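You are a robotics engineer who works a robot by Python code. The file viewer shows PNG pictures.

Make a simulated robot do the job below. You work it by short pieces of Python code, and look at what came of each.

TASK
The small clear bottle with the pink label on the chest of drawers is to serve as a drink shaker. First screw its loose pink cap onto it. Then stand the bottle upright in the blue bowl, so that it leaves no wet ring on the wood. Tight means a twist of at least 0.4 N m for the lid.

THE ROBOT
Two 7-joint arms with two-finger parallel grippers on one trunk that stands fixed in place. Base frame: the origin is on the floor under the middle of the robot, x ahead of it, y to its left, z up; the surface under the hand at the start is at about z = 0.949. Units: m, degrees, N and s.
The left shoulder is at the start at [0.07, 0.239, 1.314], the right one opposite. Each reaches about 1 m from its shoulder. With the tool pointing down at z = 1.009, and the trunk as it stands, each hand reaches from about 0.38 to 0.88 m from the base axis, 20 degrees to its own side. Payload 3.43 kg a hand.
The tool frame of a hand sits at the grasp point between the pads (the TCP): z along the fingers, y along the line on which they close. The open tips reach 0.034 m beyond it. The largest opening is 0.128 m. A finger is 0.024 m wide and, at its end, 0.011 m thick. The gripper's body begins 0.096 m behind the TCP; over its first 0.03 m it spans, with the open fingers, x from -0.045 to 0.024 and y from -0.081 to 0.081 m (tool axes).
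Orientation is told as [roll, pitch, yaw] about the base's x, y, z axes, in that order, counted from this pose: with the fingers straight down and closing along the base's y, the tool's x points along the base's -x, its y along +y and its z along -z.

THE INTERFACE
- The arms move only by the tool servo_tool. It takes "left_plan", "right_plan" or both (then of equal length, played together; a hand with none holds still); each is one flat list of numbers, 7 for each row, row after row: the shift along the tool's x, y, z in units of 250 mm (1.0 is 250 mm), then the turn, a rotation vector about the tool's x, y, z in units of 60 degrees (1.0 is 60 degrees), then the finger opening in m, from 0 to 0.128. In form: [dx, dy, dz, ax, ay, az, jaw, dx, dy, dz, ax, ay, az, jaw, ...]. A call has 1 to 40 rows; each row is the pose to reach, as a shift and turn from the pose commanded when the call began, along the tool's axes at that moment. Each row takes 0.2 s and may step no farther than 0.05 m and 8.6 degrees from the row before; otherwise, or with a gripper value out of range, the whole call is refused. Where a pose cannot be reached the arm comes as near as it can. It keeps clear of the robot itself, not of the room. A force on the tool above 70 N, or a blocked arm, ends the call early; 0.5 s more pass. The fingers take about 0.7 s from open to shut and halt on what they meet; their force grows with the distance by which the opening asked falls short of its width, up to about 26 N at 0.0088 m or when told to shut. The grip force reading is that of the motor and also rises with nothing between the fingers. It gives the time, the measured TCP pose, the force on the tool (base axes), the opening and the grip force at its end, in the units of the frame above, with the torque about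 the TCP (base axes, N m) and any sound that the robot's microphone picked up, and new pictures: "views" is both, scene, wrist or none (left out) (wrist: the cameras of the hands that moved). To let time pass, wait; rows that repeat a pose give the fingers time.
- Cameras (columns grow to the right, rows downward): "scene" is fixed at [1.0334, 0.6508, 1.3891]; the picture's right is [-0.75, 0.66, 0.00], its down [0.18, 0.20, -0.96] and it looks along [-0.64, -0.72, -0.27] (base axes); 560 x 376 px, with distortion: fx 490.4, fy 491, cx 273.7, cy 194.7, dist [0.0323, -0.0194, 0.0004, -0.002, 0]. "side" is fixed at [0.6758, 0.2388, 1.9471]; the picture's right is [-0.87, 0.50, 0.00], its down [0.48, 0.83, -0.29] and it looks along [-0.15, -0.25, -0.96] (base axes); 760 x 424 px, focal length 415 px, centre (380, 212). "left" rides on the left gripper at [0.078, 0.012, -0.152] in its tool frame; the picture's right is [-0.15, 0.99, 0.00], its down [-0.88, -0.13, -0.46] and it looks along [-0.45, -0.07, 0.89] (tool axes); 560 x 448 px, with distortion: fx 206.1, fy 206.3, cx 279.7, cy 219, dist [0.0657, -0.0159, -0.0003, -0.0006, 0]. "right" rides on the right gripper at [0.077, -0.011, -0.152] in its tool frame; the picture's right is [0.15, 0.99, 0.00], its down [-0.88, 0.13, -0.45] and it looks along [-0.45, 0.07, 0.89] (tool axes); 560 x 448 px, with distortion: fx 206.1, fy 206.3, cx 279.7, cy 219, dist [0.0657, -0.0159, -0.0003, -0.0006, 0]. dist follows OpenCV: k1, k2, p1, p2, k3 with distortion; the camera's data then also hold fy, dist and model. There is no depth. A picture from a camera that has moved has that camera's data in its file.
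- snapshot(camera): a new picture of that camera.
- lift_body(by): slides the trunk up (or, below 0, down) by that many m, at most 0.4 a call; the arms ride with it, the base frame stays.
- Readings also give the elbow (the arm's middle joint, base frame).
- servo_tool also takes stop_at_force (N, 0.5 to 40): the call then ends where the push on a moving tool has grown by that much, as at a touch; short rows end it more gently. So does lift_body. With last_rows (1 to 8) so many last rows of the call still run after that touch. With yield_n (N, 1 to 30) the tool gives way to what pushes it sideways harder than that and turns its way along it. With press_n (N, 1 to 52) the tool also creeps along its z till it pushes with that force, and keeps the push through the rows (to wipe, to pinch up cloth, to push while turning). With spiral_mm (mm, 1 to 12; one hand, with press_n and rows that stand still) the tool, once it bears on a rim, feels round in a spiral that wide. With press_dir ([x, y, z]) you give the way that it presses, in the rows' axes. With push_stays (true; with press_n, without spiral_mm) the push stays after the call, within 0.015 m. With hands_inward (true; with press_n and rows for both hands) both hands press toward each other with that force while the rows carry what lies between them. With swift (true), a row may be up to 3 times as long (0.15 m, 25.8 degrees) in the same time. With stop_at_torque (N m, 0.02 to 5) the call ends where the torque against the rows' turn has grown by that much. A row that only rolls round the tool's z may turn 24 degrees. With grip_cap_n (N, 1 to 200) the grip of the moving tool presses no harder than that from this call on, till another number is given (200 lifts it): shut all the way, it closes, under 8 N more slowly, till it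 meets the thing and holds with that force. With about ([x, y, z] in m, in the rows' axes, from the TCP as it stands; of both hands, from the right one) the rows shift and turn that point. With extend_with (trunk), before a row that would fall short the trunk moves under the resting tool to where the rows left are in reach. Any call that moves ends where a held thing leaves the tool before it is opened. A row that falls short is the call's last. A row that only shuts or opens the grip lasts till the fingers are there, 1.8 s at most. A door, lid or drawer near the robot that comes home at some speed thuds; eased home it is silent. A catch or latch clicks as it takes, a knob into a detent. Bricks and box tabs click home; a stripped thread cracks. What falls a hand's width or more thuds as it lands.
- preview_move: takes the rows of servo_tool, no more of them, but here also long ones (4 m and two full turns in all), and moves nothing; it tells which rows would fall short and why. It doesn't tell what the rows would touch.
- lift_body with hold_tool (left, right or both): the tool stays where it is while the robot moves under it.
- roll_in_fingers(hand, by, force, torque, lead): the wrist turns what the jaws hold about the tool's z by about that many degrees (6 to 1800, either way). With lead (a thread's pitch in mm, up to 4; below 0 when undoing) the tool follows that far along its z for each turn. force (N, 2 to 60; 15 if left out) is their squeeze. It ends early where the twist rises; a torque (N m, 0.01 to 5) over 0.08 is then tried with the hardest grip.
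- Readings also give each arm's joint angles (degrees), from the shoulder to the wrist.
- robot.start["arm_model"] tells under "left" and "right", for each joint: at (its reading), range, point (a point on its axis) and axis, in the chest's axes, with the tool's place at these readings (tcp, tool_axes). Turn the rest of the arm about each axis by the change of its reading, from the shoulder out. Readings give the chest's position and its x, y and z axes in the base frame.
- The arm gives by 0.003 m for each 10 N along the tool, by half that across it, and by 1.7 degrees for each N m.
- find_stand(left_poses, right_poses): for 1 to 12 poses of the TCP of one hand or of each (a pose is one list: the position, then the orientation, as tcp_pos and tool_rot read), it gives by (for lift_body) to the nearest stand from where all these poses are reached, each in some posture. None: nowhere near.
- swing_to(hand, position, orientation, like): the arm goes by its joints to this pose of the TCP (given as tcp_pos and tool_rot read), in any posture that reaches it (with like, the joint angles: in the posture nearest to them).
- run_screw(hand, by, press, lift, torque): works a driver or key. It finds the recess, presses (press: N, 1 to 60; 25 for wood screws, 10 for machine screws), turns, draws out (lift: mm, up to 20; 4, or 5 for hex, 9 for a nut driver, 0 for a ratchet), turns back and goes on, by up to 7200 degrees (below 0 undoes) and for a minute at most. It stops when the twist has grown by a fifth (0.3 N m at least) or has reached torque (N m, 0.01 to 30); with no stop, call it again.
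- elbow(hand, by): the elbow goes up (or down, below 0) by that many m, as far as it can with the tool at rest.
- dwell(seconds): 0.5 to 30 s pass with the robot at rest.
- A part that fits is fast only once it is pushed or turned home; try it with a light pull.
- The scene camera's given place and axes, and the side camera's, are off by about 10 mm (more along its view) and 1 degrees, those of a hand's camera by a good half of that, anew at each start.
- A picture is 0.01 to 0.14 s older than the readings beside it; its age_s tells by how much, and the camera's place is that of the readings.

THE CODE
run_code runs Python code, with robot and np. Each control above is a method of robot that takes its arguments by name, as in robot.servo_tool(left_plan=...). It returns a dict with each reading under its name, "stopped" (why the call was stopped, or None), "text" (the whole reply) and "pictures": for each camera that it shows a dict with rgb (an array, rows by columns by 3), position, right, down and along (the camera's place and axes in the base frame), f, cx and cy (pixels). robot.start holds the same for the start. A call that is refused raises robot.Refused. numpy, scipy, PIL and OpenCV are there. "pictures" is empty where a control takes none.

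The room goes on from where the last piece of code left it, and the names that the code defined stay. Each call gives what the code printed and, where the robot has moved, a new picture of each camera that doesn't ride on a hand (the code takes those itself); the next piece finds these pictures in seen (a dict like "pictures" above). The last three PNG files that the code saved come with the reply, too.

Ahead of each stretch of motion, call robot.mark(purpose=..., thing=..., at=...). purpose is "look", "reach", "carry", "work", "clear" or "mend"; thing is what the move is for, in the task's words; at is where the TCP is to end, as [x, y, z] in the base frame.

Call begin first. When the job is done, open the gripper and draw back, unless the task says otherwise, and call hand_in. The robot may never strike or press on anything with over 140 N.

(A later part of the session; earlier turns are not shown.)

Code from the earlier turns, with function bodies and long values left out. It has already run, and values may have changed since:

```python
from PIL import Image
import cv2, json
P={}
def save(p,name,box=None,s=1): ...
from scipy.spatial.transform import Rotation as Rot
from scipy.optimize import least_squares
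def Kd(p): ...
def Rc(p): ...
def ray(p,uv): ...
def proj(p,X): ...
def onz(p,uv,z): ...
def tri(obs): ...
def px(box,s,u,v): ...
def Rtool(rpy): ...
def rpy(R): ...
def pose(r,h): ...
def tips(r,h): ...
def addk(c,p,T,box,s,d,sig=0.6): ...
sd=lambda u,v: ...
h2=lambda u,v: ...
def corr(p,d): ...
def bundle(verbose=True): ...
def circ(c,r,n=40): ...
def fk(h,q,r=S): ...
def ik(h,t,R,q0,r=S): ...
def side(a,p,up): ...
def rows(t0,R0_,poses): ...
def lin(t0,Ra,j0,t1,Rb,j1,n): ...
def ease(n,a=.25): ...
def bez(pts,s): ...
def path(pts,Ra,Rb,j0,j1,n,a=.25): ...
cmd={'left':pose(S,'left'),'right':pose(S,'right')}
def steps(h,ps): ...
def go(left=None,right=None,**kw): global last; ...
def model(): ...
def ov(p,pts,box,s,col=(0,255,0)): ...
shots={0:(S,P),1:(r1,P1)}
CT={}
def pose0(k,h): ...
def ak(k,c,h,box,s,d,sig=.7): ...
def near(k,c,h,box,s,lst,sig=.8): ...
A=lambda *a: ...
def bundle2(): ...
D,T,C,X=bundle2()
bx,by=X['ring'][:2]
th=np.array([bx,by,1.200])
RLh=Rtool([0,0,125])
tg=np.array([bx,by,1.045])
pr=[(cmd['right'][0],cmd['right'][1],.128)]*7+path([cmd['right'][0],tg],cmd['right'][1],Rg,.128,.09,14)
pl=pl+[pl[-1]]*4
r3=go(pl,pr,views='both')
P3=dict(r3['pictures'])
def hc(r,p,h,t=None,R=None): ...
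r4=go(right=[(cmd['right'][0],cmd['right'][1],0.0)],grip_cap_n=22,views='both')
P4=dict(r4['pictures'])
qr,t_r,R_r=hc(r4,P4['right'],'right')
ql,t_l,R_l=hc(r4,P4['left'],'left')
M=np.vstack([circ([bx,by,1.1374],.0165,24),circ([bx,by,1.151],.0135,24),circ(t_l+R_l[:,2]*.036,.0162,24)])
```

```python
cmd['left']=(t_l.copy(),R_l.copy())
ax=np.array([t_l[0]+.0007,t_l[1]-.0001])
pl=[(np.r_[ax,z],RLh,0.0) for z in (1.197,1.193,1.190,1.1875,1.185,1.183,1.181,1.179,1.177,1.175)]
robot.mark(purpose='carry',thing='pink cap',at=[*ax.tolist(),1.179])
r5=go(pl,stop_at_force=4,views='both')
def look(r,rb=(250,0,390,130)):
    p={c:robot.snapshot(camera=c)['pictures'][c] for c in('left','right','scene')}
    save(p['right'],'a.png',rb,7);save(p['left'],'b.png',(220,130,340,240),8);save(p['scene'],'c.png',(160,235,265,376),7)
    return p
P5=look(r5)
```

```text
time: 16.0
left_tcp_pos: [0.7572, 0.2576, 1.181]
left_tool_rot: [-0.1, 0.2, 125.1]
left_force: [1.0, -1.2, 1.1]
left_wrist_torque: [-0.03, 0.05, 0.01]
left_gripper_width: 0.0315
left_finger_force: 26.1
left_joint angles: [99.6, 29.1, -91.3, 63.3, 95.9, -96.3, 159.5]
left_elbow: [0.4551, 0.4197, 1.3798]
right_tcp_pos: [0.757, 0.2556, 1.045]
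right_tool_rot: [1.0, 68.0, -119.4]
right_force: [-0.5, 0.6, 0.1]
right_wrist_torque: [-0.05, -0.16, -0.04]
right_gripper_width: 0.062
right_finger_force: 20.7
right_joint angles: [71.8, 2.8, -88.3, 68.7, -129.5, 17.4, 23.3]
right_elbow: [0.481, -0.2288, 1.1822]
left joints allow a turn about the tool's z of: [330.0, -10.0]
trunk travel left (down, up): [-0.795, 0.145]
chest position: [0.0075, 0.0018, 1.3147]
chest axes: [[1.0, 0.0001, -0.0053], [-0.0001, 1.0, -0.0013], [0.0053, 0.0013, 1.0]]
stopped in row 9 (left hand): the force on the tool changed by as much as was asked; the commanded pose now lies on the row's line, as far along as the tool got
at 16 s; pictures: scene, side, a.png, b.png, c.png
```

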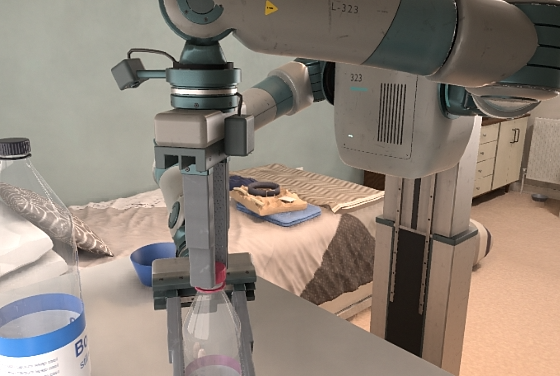

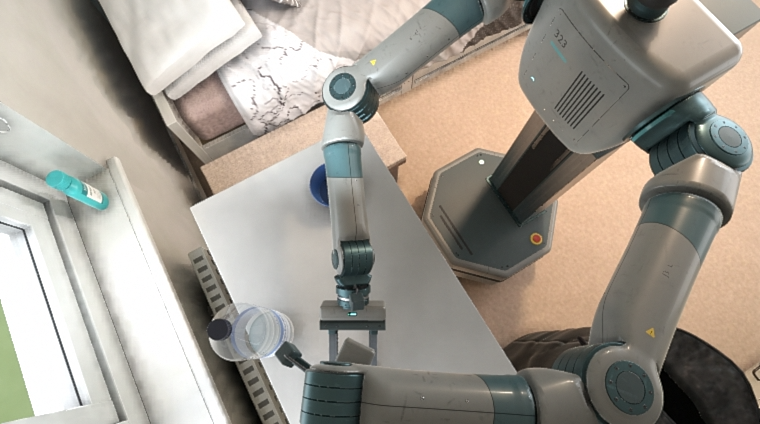

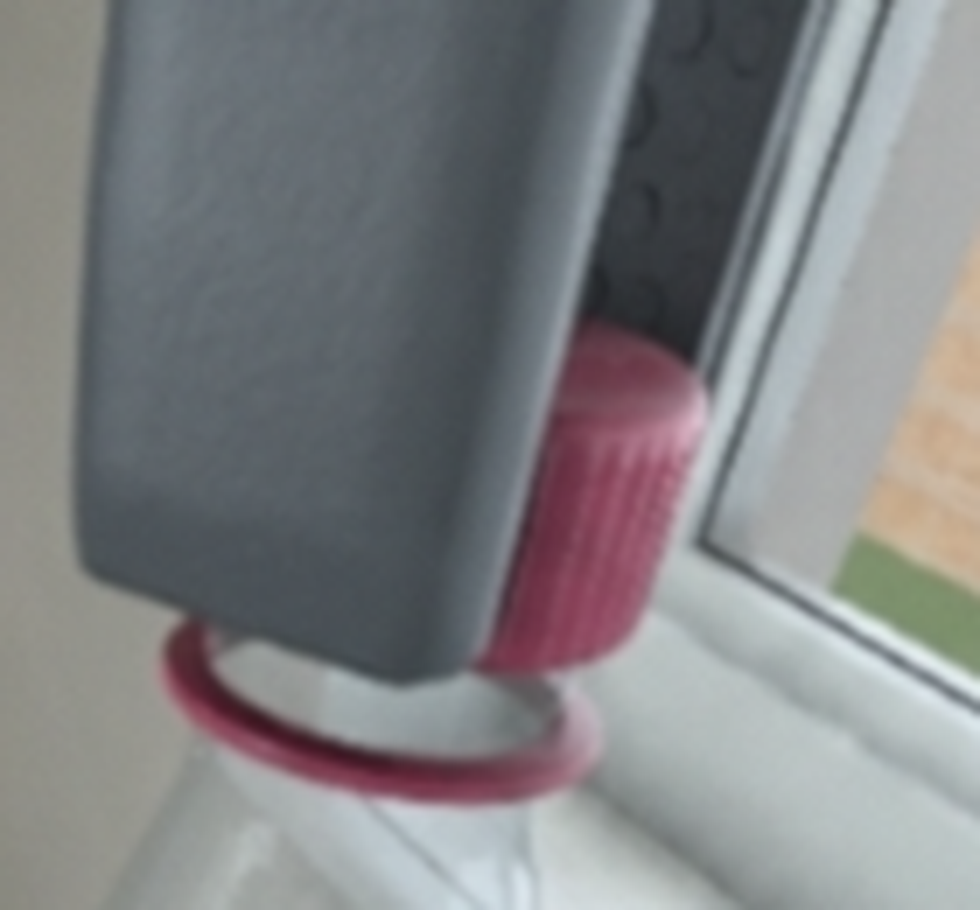

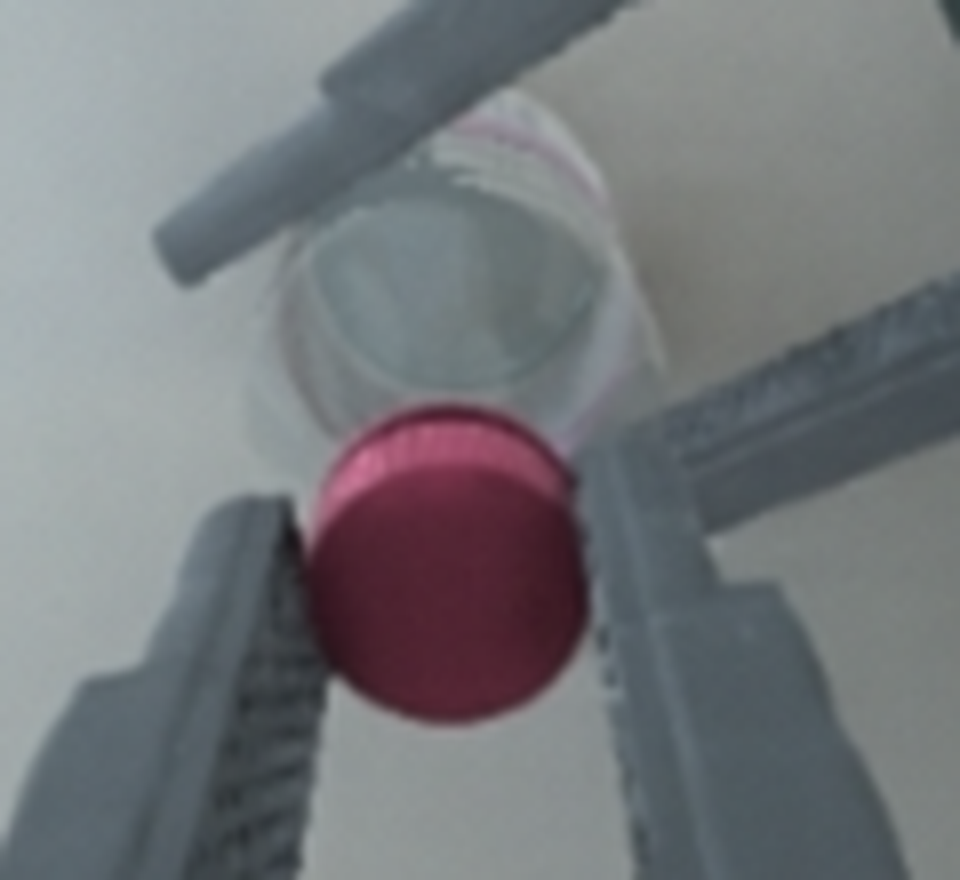

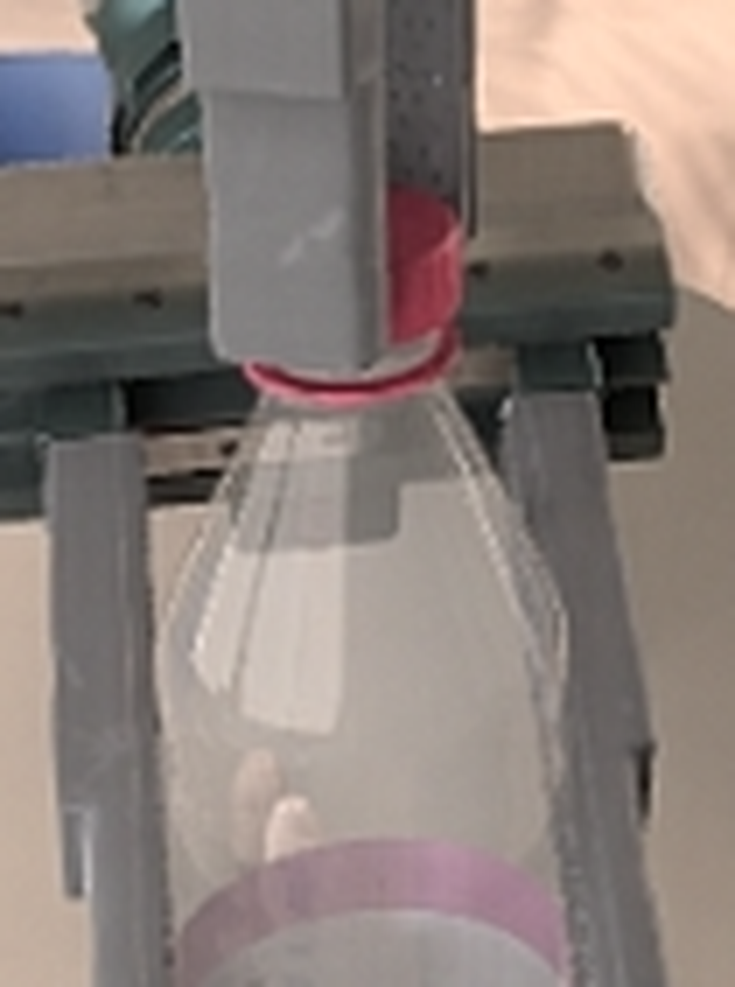

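```python
def turn(angs,**kw):
    global last
    plan=[]
    for a in angs: plan+=[0,0,0,0,0,float(a)/60,0.0]
    r=robot.servo_tool(left_plan=plan,**kw);last=r;cmd['left']=pose(r,'left');print(r['text']);return r
robot.mark(purpose='work',thing='pink cap',at=[*ax.tolist(),1.178])
angs=np.cumsum([5,10]+[13]*18+[10]*7)
print(angs[-1])
r6=turn(angs,press_n=4,stop_at_torque=0.3)
P6=look(r6)
```

```text
319
time: 21.0
left_tcp_pos: [0.7571, 0.2566, 1.1786]
left_tool_rot: [0.7, -0.3, -131.5]
left_force: [0.0, -0.4, 2.0]
left_wrist_torque: [-0.1, -0.01, -0.56]
left_gripper_width: 0.0315
left_finger_force: 25.6
left_joint angles: [93.6, 28.7, -78.7, 63.3, 87.1, -102.2, -96.9]
left_elbow: [0.4588, 0.4159, 1.3426]
right_tcp_pos: [0.7573, 0.255, 1.0453]
right_tool_rot: [2.1, 67.8, -118.0]
right_force: [0.1, 0.0, -0.8]
right_wrist_torque: [0.01, 0.04, 0.51]
right_gripper_width: 0.062
right_finger_force: 20.7
right_joint angles: [72.4, 2.8, -89.2, 68.4, -128.3, 16.8, 22.6]
right_elbow: [0.4811, -0.2299, 1.1862]
left joints allow a turn about the tool's z of: [70.0, -270.0]
trunk travel left (down, up): [-0.795, 0.145]
chest position: [0.0076, 0.0018, 1.3148]
chest axes: [[1.0, 0.0, -0.0054], [0.0, 1.0, -0.0013], [0.0054, 0.0013, 1.0]]
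stopped in row 23 (left hand): the torque grew by the amount asked; the commanded pose is now the measured one
at 21 s; pictures: scene, side, a.png, b.png, c.png
```

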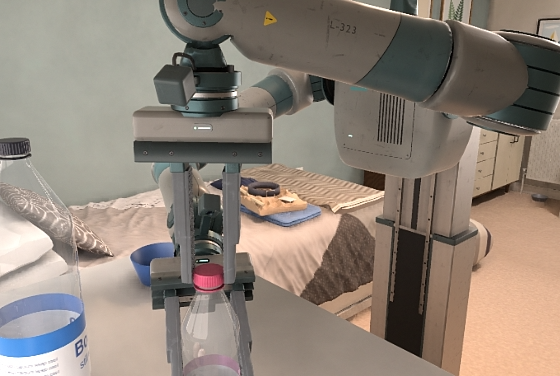

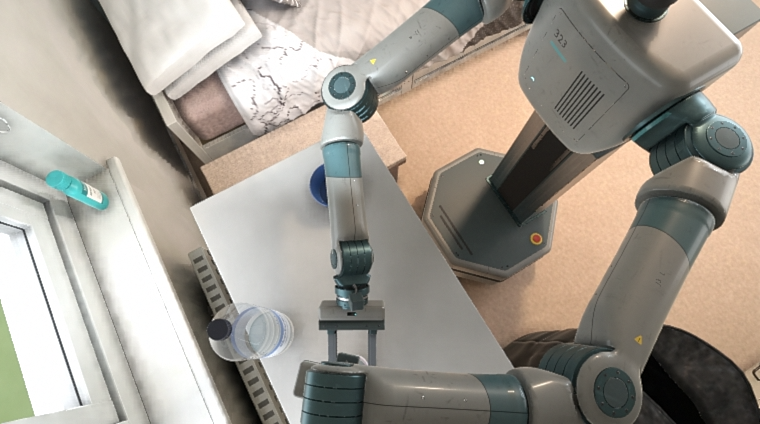

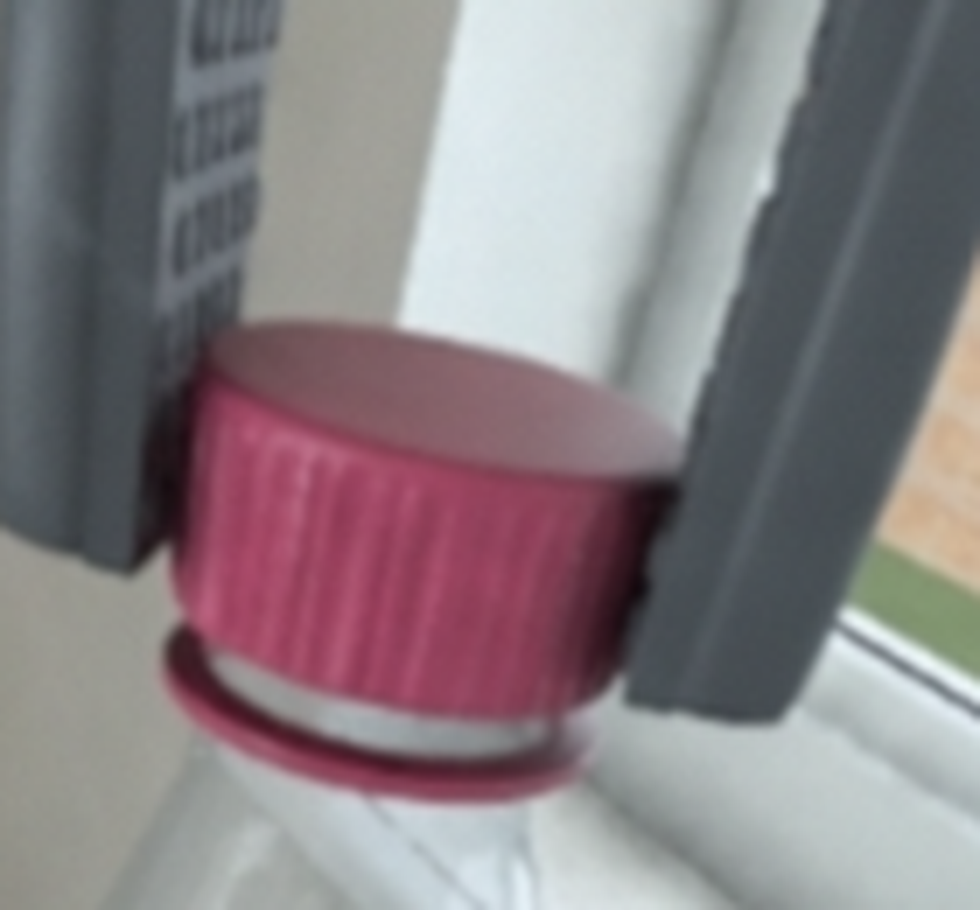

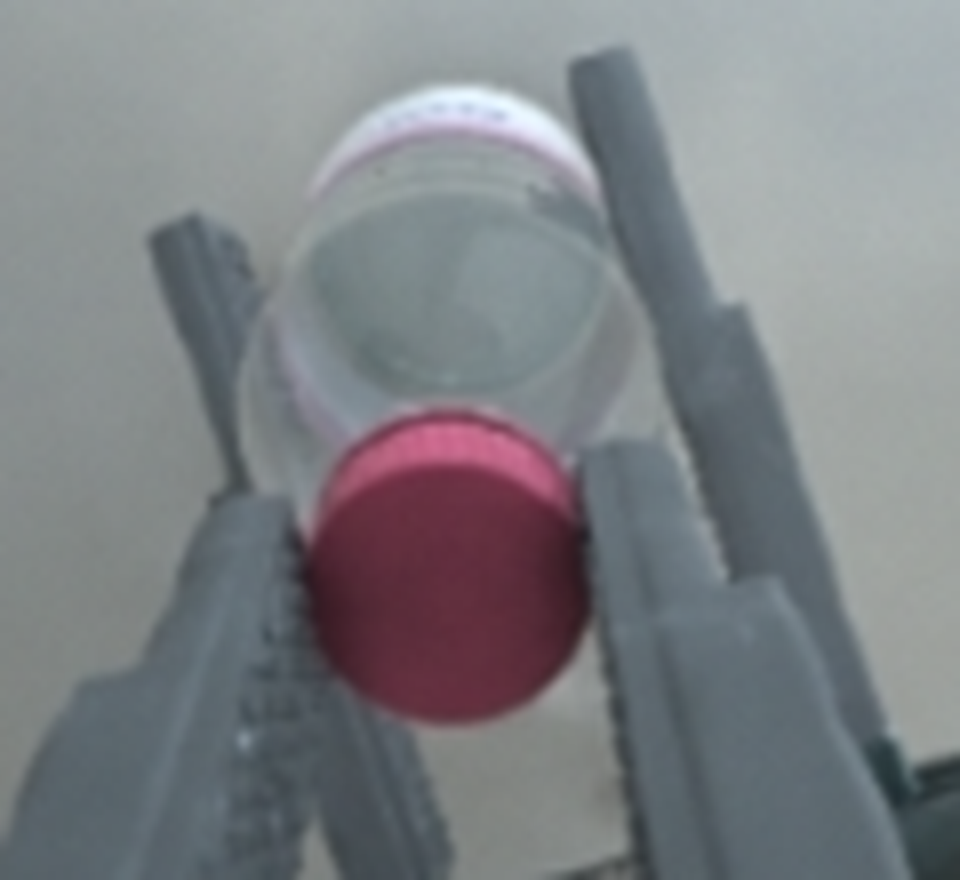

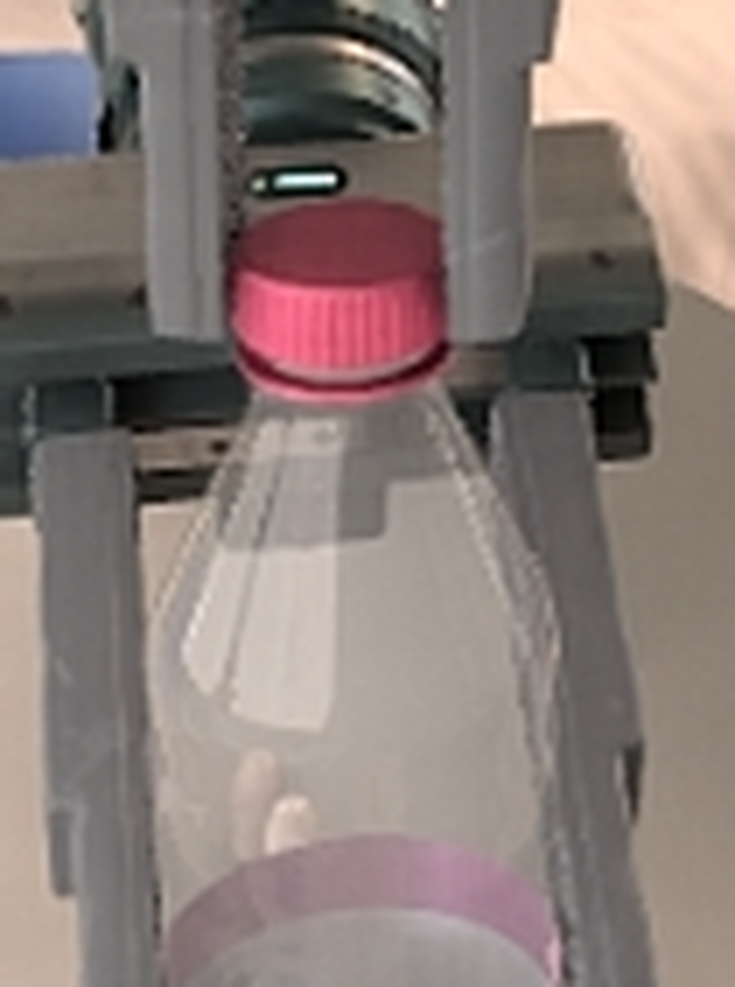

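```python
q4,t4,R4=hc(r4,P4['right'],'right')
q6=dict(q4);q6['rgb']=P6['right']['rgb']
# ring centre and neck top in the frame of the hold
o,v=ray(q4,px((250,0),8,436,805));d=np.array([.5,.866,0]);s=((np.array([.7563,.2575,0])-o)@d)/(v@d);rc=o+s*v;print('ring',rc)
M=np.vstack([circ(rc,.0165,36),circ(rc+[0,0,.0140],.0133,36)])
M2=np.vstack([circ(rc,.0165,36),circ(rc+[0,0,.0042],.0162,36),circ(rc+[0,0,.0170],.0158,36)])
Image.fromarray(np.hstack([ov(q4,M,(260,35,360,125),8),ov(q6,M2,(260,35,360,125),8)])).save('a.png')
Image.fromarray(np.hstack([ov(q4,None,(220,180,340,290),6),ov(q6,None,(220,180,340,290),6)])).save('b.png')
```

```text
ring [0.7562 0.2576 1.1387]
at 21 s; pictures: a.png, b.png
```

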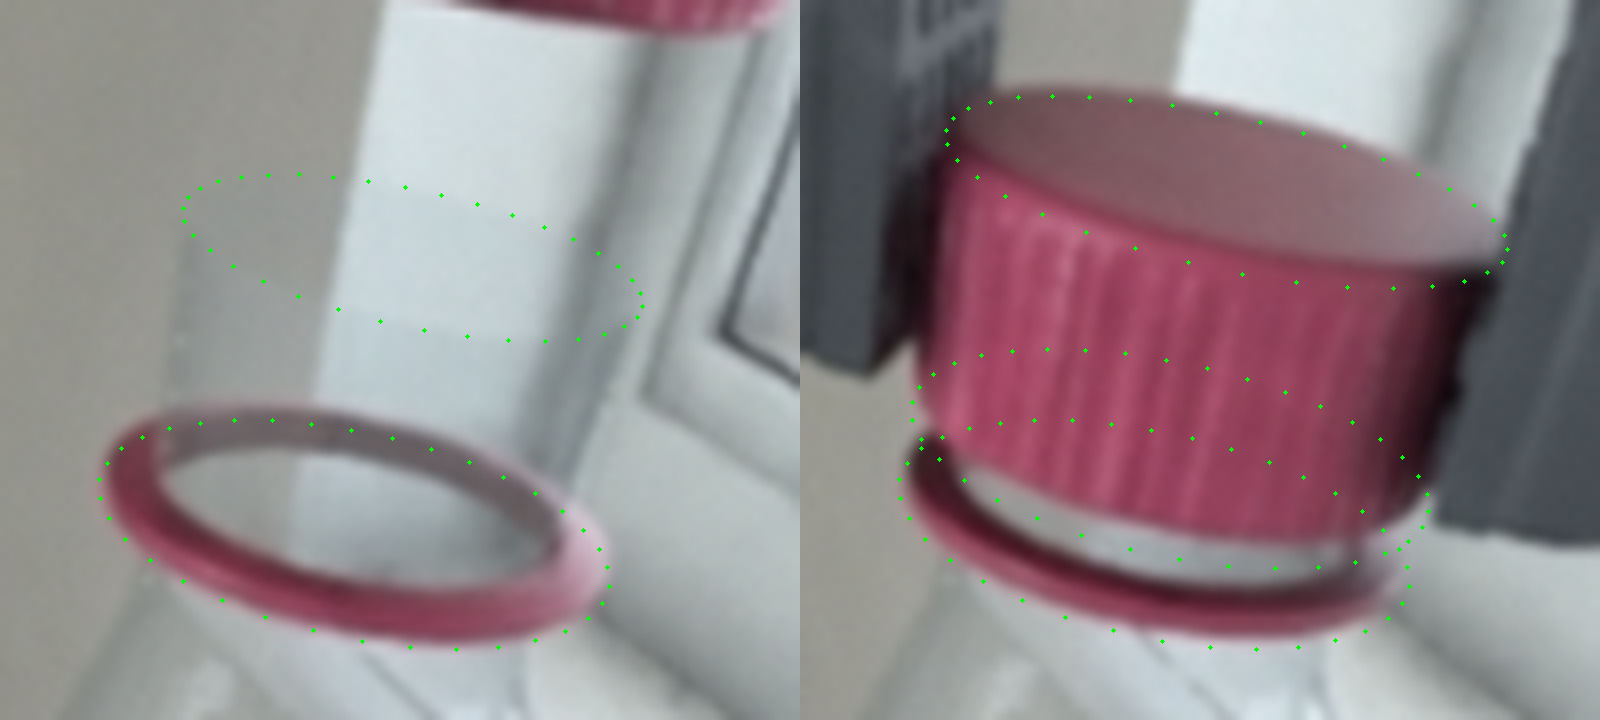

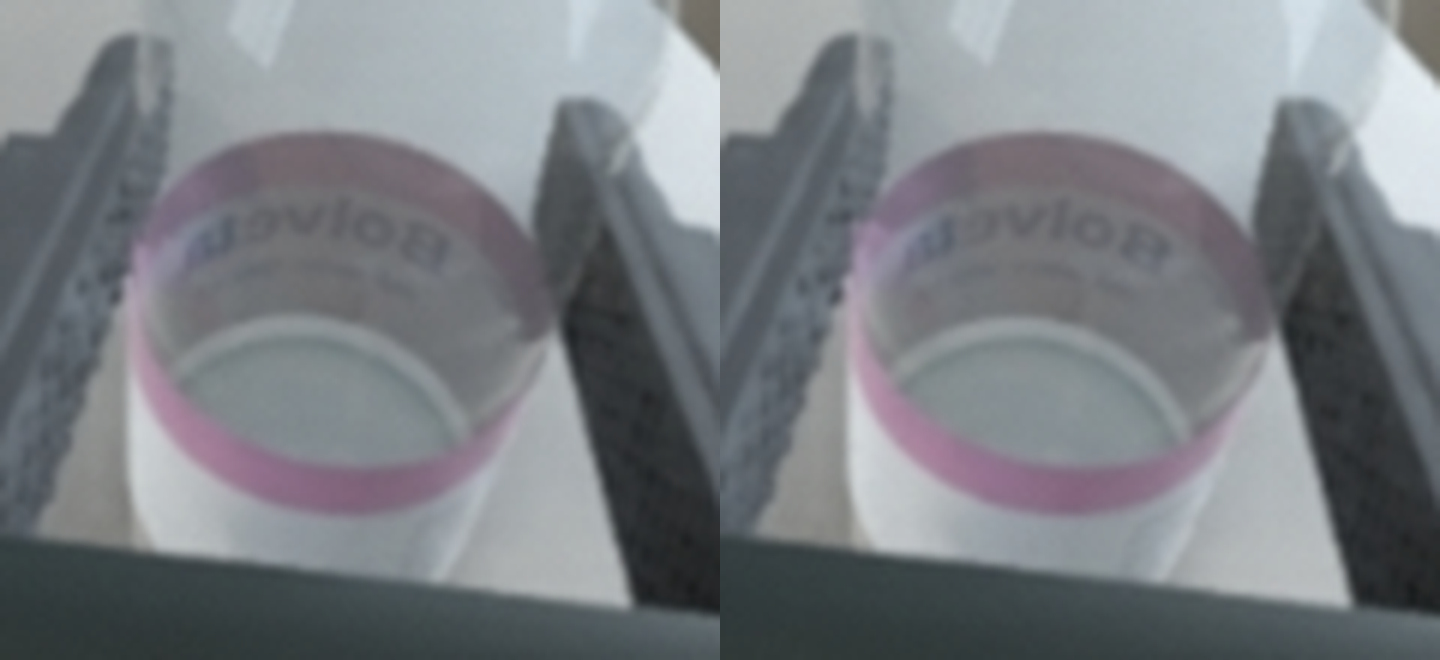

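```python
def blue_edge(p,box):
    im=cv2.resize(p['rgb'][box[1]:box[3],box[0]:box[2]].astype(np.float32),None,fx=6,fy=6,interpolation=cv2.INTER_CUBIC)
    m=((im[...,2]-im[...,0])>28).astype(np.uint8)
    c=max(cv2.findContours(m,cv2.RETR_EXTERNAL,cv2.CHAIN_APPROX_NONE)[0],key=cv2.contourArea)[:,0]
    return np.array([px(box,6,u,v) for u,v in c[::12]])
E={'side':blue_edge(P['side'],(300,152,370,220)),'right':blue_edge(P['right'],(250,120,325,195))}
def f(x): return np.concatenate([[np.linalg.norm(onz(C[0,c],uv,x[2])[:2]-x[:2])-x[3] for uv in E[c]] for c in E])
o=least_squares(f,[.59,-.14,1.0,.06]);print(o.x,o.fun.std());bowl=o.x
tR_,RR_=cmd['right'];print(tR_,rpy(RR_))
Rb=side(45,22,1);tb=np.array([bowl[0],bowl[1],1.045+.07])
pr=path([tR_,tR_+[0,0,.13],tR_+[0,0,.10],tb+[0,0,.06],tb],RR_,Rb,0,0,20)
q=np.array(r6['right_joint angles'])
for t,R,j in pr+[(tb-[0,0,.066],Rb,0),(tb-[0,0,.066]-Rb[:,2]*.15,Rb,0)]:
    q,e=ik('right',t,R,q);print(t,q.round(),round(e,1),fk('right',q)[2][3])
print(steps('right',pr));print(robot.preview_move(right_plan=rows(*cmd['right'],pr+[(tb-[0,0,.066],Rb,0),(tb-[0,0,.066]-Rb[:,2]*.15,Rb,0)]))['text'])
```

```text
[ 0.593  -0.1435  0.9977  0.0605] 0.0005618694924033001
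[0.7555 0.2572 1.045 ] [   0.   68. -120.]
[0.7555 0.2572 1.0484] [  73.    2.  -90.   67. -126.   16.   22.] 0.0 [ 0.4804 -0.2225  1.1888]
[0.7555 0.2572 1.0587] [  73.    2.  -89.   68. -127.   17.   23.] 0.0 [ 0.4814 -0.2243  1.1917]
[0.7553 0.2567 1.0758] [  74.    3.  -88.   69. -128.   19.   24.] 0.0 [ 0.4831 -0.2272  1.1973]
[0.7541 0.2537 1.0995] [  75.    3.  -86.   72. -130.   23.   27.] 0.0 [ 0.4856 -0.2333  1.2058]
[0.7482 0.2391 1.1254] [  76.    6.  -84.   77. -132.   27.   30.] 0.0 [ 0.4872 -0.2517  1.2129]
[0.7367 0.2108 1.1403] [  75.   10.  -81.   84. -135.   31.   33.] 0.0 [ 0.4849 -0.2829  1.2116]
[0.7241 0.1798 1.1472] [  75.   14.  -80.   91. -138.   34.   35.] 0.0 [ 0.4791 -0.315   1.2071]
[0.7113 0.1482 1.1507] [  74.   19.  -79.   97. -139.   36.   37.] 0.0 [ 0.4708 -0.3464  1.2024]
[0.6985 0.1166 1.1526] [  72.   23.  -77.  102. -141.   38.   39.] 0.0 [ 0.4603 -0.3769  1.1985]
[0.6856 0.0848 1.1534] [  71.   27.  -76.  107. -142.   40.   40.] 0.0 [ 0.4475 -0.4069  1.1955]
[0.6727 0.0531 1.1534] [  70.   31.  -76.  112. -143.   40.   41.] 0.0 [ 0.4325 -0.4362  1.1936]
[0.6599 0.0214 1.1527] [  69.   36.  -75.  116. -143.   41.   42.] 0.0 [ 0.4151 -0.465   1.1929]
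[ 0.647  -0.0103  1.1512] [  68.   40.  -74.  120. -144.   41.   43.] 0.0 [ 0.3952 -0.4932  1.1934]
[ 0.6342 -0.0419  1.1489] [  67.   45.  -74.  123. -144.   40.   43.] 0.0 [ 0.3726 -0.5204  1.1952]
[ 0.6214 -0.0735  1.1453] [  66.   50.  -73.  126. -144.   39.   44.] 0.0 [ 0.3475 -0.5465  1.1983]
[ 0.61   -0.1016  1.1402] [  64.   54.  -73.  129. -145.   37.   44.] 0.0 [ 0.3226 -0.5686  1.2018]
[ 0.6013 -0.123   1.134 ] [  62.   57.  -72.  130. -145.   35.   44.] 0.0 [ 0.302  -0.5842  1.2043]
[ 0.5956 -0.1372  1.1263] [  61.   60.  -72.  130. -146.   34.   44.] 0.0 [ 0.2875 -0.5936  1.2044]
[ 0.5932 -0.143   1.1184] [  59.   60.  -72.  131. -148.   33.   44.] 0.0 [ 0.2806 -0.5968  1.2015]
[ 0.593  -0.1435  1.115 ] [  59.   60.  -72.  130. -148.   33.   45.] 0.0 [ 0.2796 -0.5968  1.1995]
[ 0.593  -0.1435  1.049 ] [  50.   59.  -71.  126. -157.   28.   45.] 0.0 [ 0.267  -0.5889  1.1598]
[ 0.4947 -0.2418  1.1052] [  47.   83.  -70.  140. -156.   17.   49.] 0.0 [ 0.1408 -0.6606  1.2643]
(np.float64(0.03423139417925132), np.float64(1.000000000000005))
every row is in reach
at 21 s; pictures: scene, side
```

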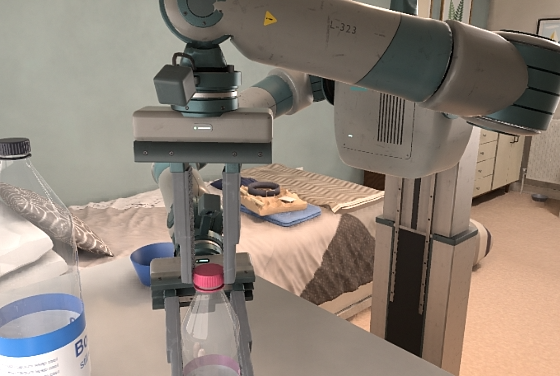

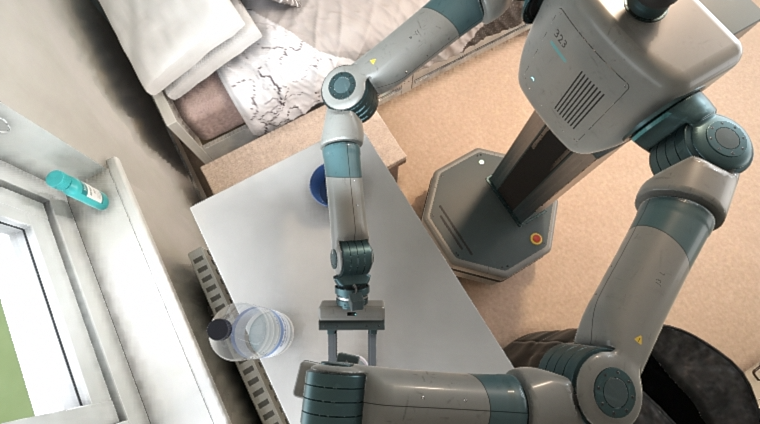

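```python
t0,Ra=cmd['left'];te=np.array([.62,.39,1.28])
pl=[(t0,Ra,.06)]+path([t0,t0+[0,0,.09],te],Ra,Ra,.06,.10,10)
print(steps('left',pl),robot.preview_move(left_plan=rows(*cmd['left'],pl))['text'])
robot.mark(purpose='clear',thing='pink cap',at=te.tolist())
r7=go(pl)
P7=look(r7)
```

```text
(np.float64(0.03127071045420704), np.float64(5.840333952357685e-15)) every row is in reach
time: 23.8
left_tcp_pos: [0.617, 0.3855, 1.281]
left_tool_rot: [0.7, 0.1, -130.6]
left_force: [0.3, 0.1, -1.0]
left_wrist_torque: [0.03, 0.01, -0.03]
left_gripper_width: 0.0995
left_finger_force: 0.0
left_joint angles: [111.3, 52.6, -90.5, 89.2, 102.7, -105.6, -92.3]
left_elbow: [0.338, 0.5578, 1.4167]
right_tcp_pos: [0.7572, 0.2549, 1.0453]
right_tool_rot: [1.7, 67.7, -119.3]
right_force: [-0.4, -1.0, -0.5]
right_wrist_torque: [0.01, 0.01, 0.01]
right_gripper_width: 0.062
right_finger_force: 21.1
right_joint angles: [71.2, 2.8, -87.3, 68.8, -131.0, 18.4, 23.8]
right_elbow: [0.4769, -0.2282, 1.1782]
left joints allow a turn about the tool's z of: [80.0, -270.0]
trunk travel left (down, up): [-0.795, 0.145]
chest position: [0.0063, 0.0023, 1.3142]
chest axes: [[1.0, -0.0001, -0.0046], [0.0001, 1.0, -0.0018], [0.0046, 0.0018, 1.0]]
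at 24 s; pictures: scene, side, a.png, b.png, c.png
```

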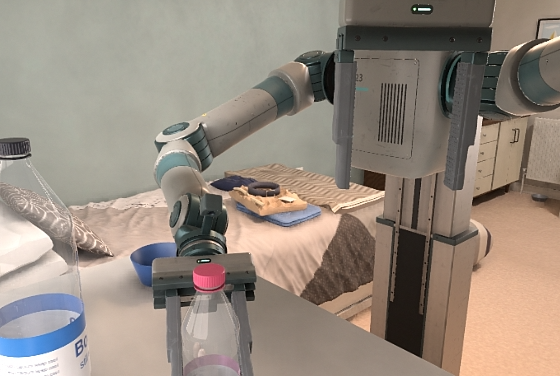

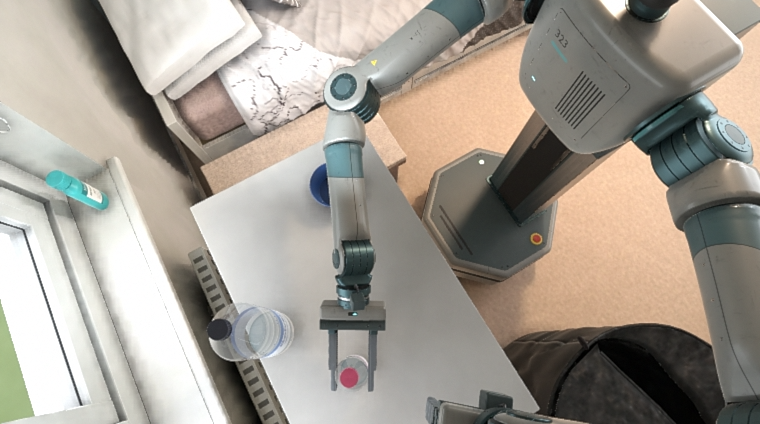

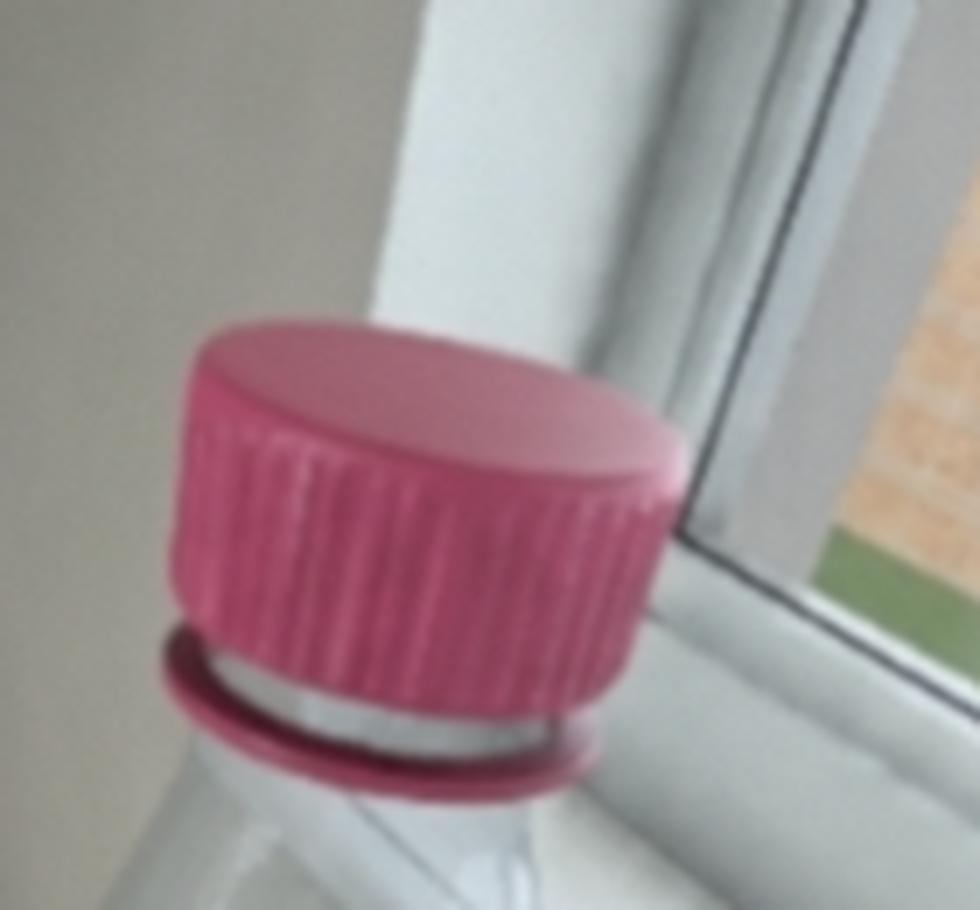

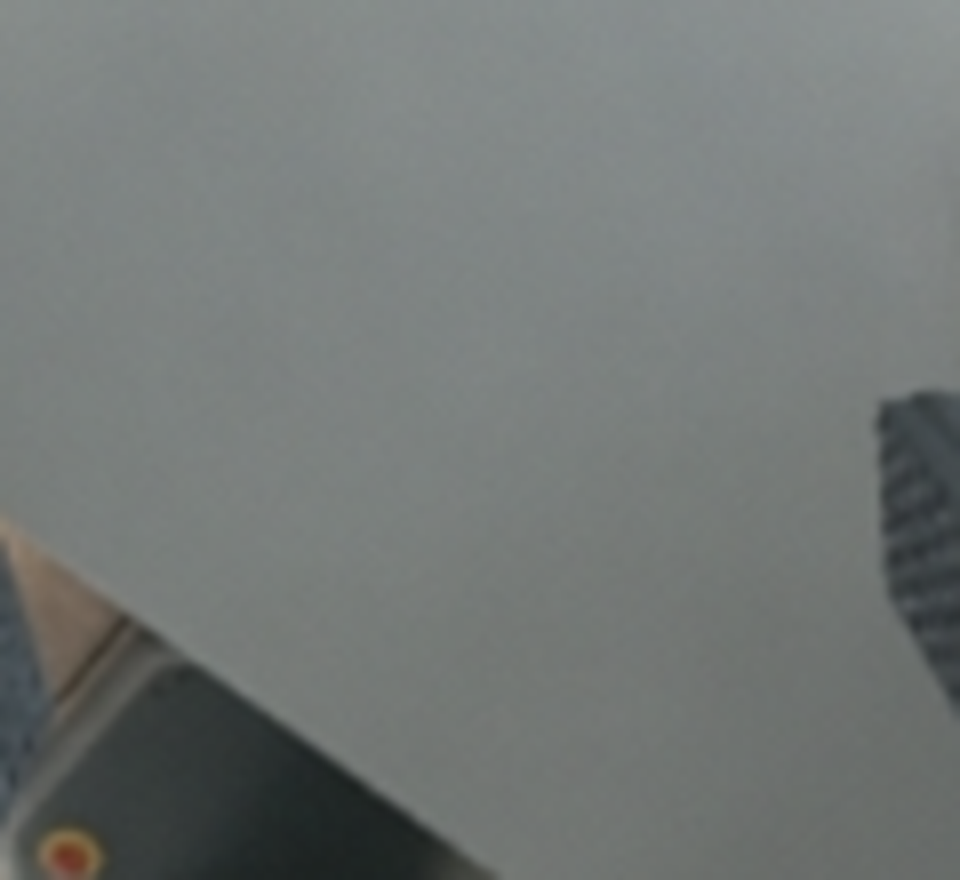

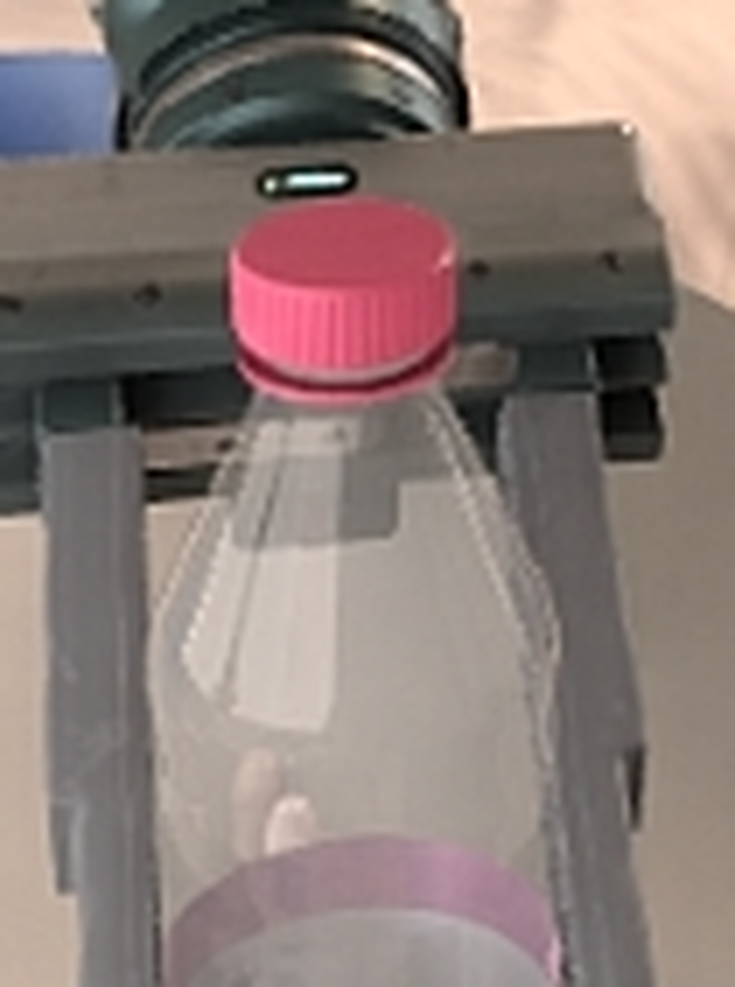

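```python
cmd['right']=pose(r7,'right');tR_,RR_=cmd['right']
Rb=side(60,22,1);tb=np.array([bowl[0],bowl[1],1.107])
pr=path([tR_,tR_+[0,0,.11],tR_+[0,0,.085],tb+[0,0,.055],tb],RR_,Rb,0,0,18)
print(steps('right',pr))
robot.mark(purpose='carry',thing='small clear bottle',at=[float(bowl[0]),float(bowl[1]),1.049])
r8=go(right=pr,views='both')
P8=dict(r8['pictures']);P8['side']=robot.snapshot(camera='side')['pictures']['side']
qr,t_r,R_r=hc(r8,P8['right'],'right')
M=np.vstack([circ([bowl[0],bowl[1],.9977],.0605),circ(t_r-[0,0,.0965],.0315,24)])
Image.fromarray(ov(qr,M,(160,0,400,300),3.5)).save('a.png')
Image.fromarray(ov(corr(P8['scene'],D['scene']),M,(90,140,240,310),6)).save('b.png')
Image.fromarray(ov(corr(P8['side'],D['side']),M,(270,100,400,230),7)).save('c.png')
```

```text
(np.float64(0.036748695782200726), np.float64(0.08299192603390709))
time: 28.6
left_tcp_pos: [0.6169, 0.385, 1.2815]
left_tool_rot: [0.5, 0.1, -130.5]
left_force: [-0.1, -0.3, 0.3]
left_wrist_torque: [0.02, 0.0, -0.01]
left_gripper_width: 0.0995
left_finger_force: 0.0
left_joint angles: [111.2, 52.6, -90.5, 88.8, 102.7, -105.8, -92.6]
left_elbow: [0.338, 0.5578, 1.4167]
right_tcp_pos: [0.5948, -0.1411, 1.1057]
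right_tool_rot: [0.0, 68.0, -119.9]
right_force: [-0.4, 1.0, -1.2]
right_wrist_torque: [-0.01, 0.0, -0.01]
right_gripper_width: 0.062
right_finger_force: 21.4
right_joint angles: [81.1, 62.3, -99.3, 121.7, -108.6, 9.6, 5.9]
right_elbow: [0.2962, -0.6053, 1.276]
right joints allow a turn about the tool's z of: [180.0, -230.0]
trunk travel left (down, up): [-0.795, 0.145]
chest position: [0.0049, 0.0005, 1.315]
chest axes: [[1.0, 0.0, -0.0039], [0.0, 1.0, -0.0001], [0.0039, 0.0001, 1.0]]
at 29 s; pictures: scene, side, a.png, b.png, c.png
```

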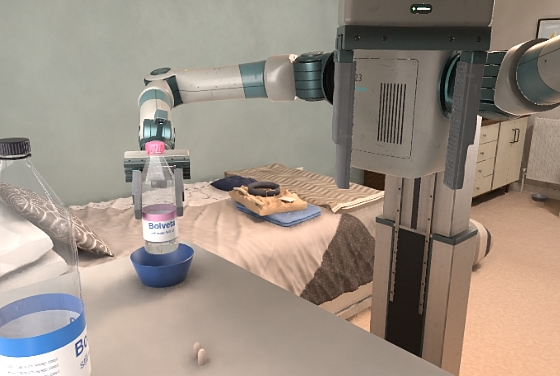

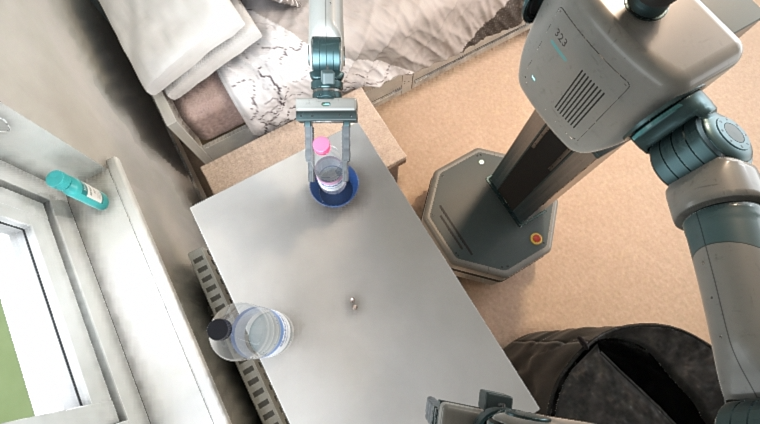

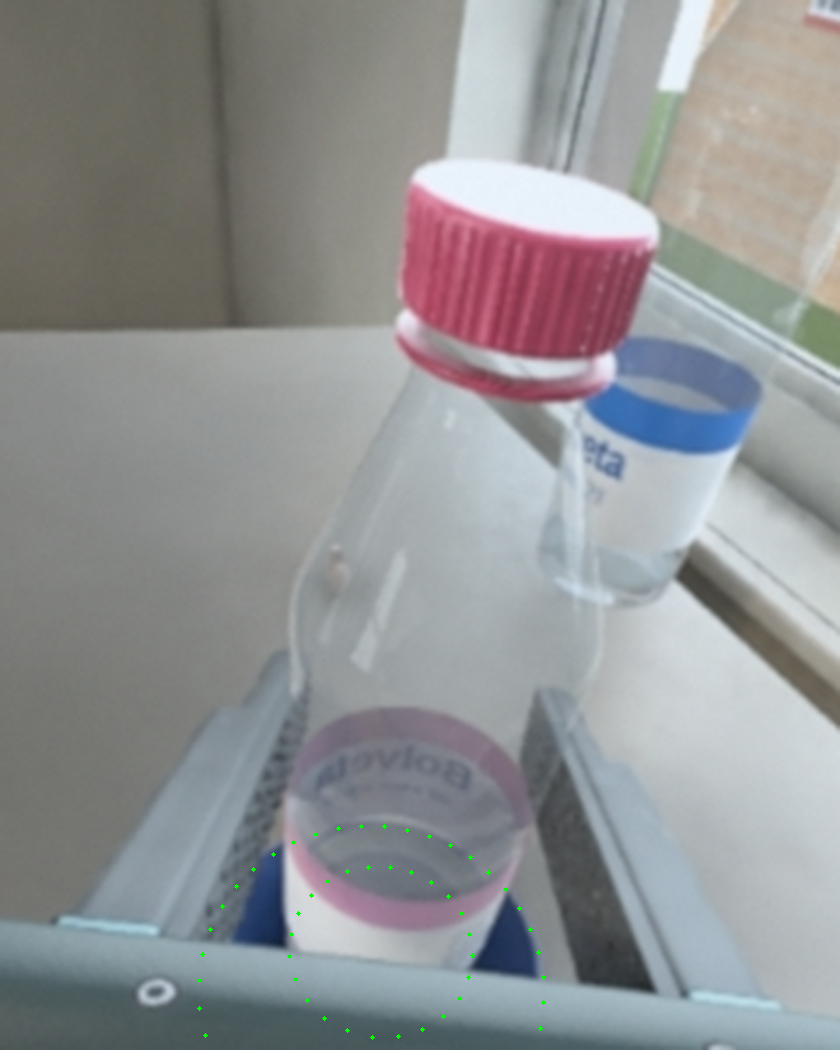

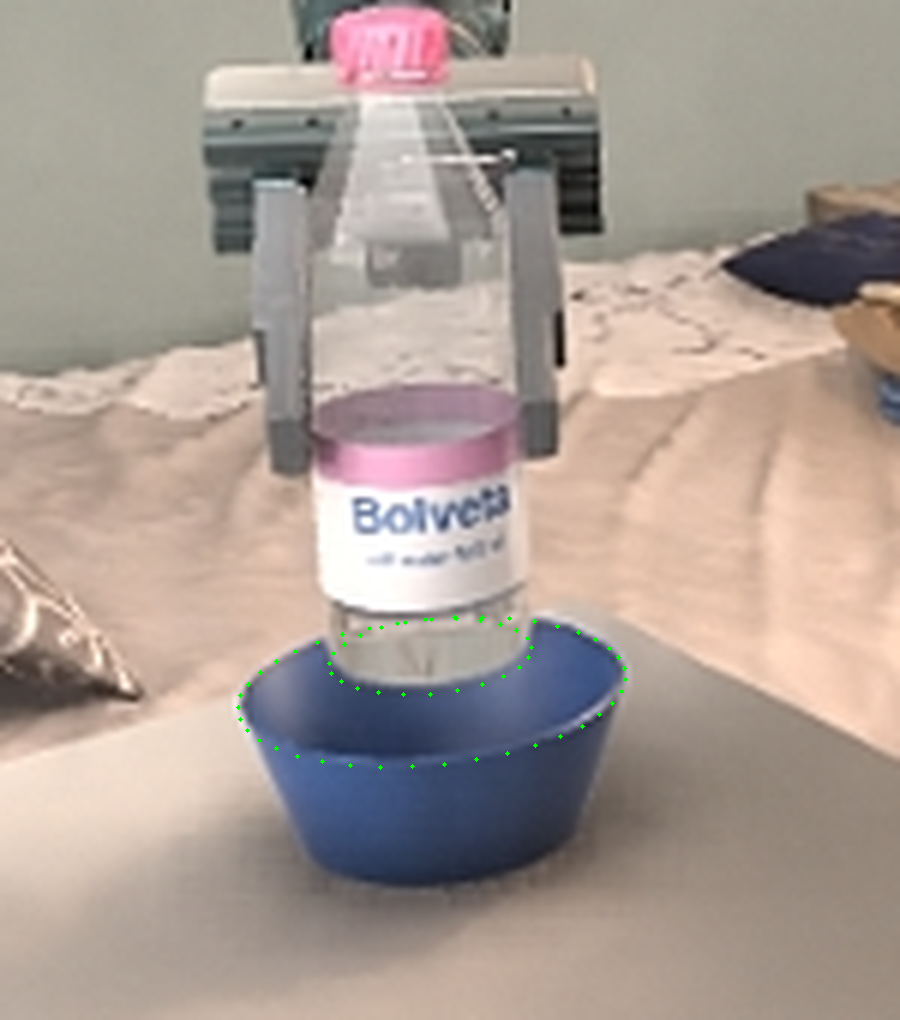

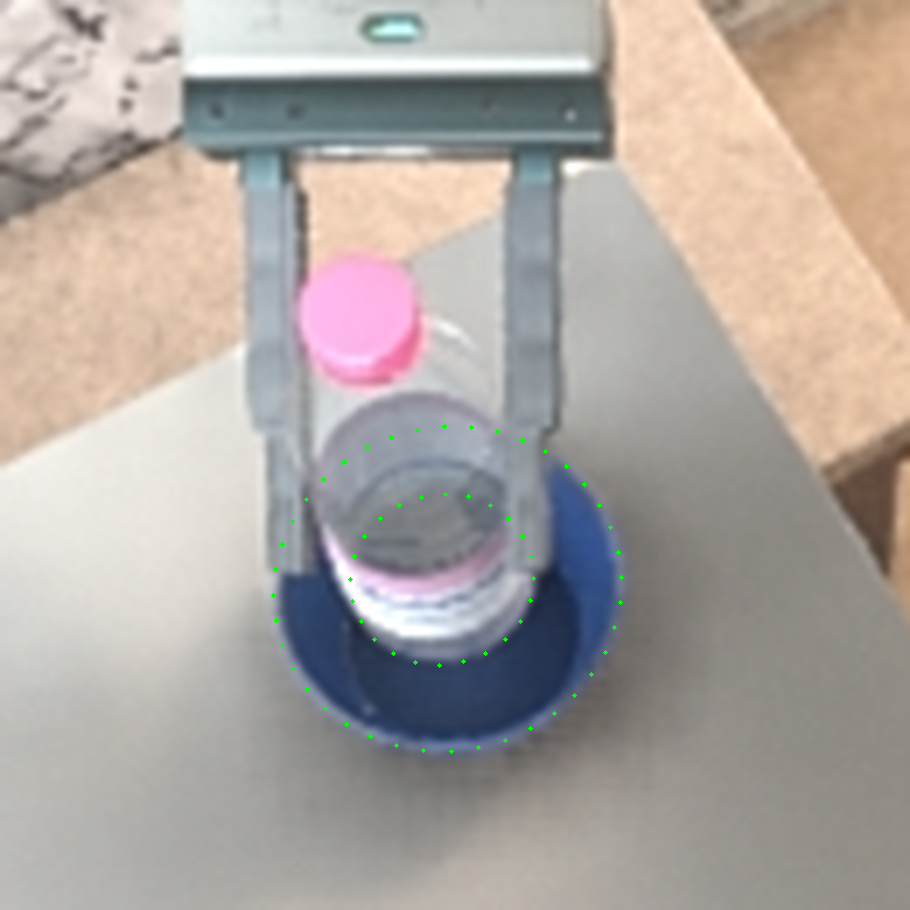

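```python
cmd['right']=(t_r,R_r)
zs=[1.096,1.084,1.072,1.062,1.056,1.053,1.0505,1.048,1.046,1.044,1.042]
pr=[(np.r_[bowl[:2]+(t_r[:2]-bowl[:2])*max(0,1-(i+1)/3),z],Rb,0.0) for i,z in enumerate(zs)]
robot.mark(purpose='carry',thing='small clear bottle',at=[float(bowl[0]),float(bowl[1]),1.049])
r9=go(right=pr,stop_at_force=3,views='both')
save(r9['pictures']['scene'],'b.png',(90,140,240,310),6);save(r9['pictures']['right'],'a.png',(160,0,400,300),3)
```

```text
time: 32.1
left_tcp_pos: [0.6171, 0.3852, 1.2812]
left_tool_rot: [0.5, 0.0, -130.5]
left_force: [0.3, 0.2, -0.3]
left_wrist_torque: [0.0, -0.01, -0.01]
left_gripper_width: 0.0995
left_finger_force: 0.1
left_joint angles: [111.1, 52.6, -90.5, 88.8, 102.7, -105.7, -92.6]
left_elbow: [0.338, 0.5578, 1.4167]
right_tcp_pos: [0.5924, -0.1448, 1.0499]
right_tool_rot: [-0.2, 68.2, -120.3]
right_force: [0.3, 0.4, 0.2]
right_wrist_torque: [0.0, -0.08, 0.02]
right_gripper_width: 0.062
right_finger_force: 21.5
right_joint angles: [72.6, 61.0, -97.7, 118.6, -119.4, 6.1, 10.7]
right_elbow: [0.2906, -0.6009, 1.2372]
right joints allow a turn about the tool's z of: [190.0, -230.0]
trunk travel left (down, up): [-0.794, 0.146]
chest position: [0.0048, 0.0007, 1.3151]
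chest axes: [[1.0, 0.0, -0.0039], [0.0, 1.0, -0.0002], [0.0039, 0.0002, 1.0]]
stopped in row 10 (right hand): the force on the tool changed by as much as was asked; the commanded pose now lies on the row's line, as far along as the tool got
at 32 s; pictures: scene, side, b.png, a.png
```

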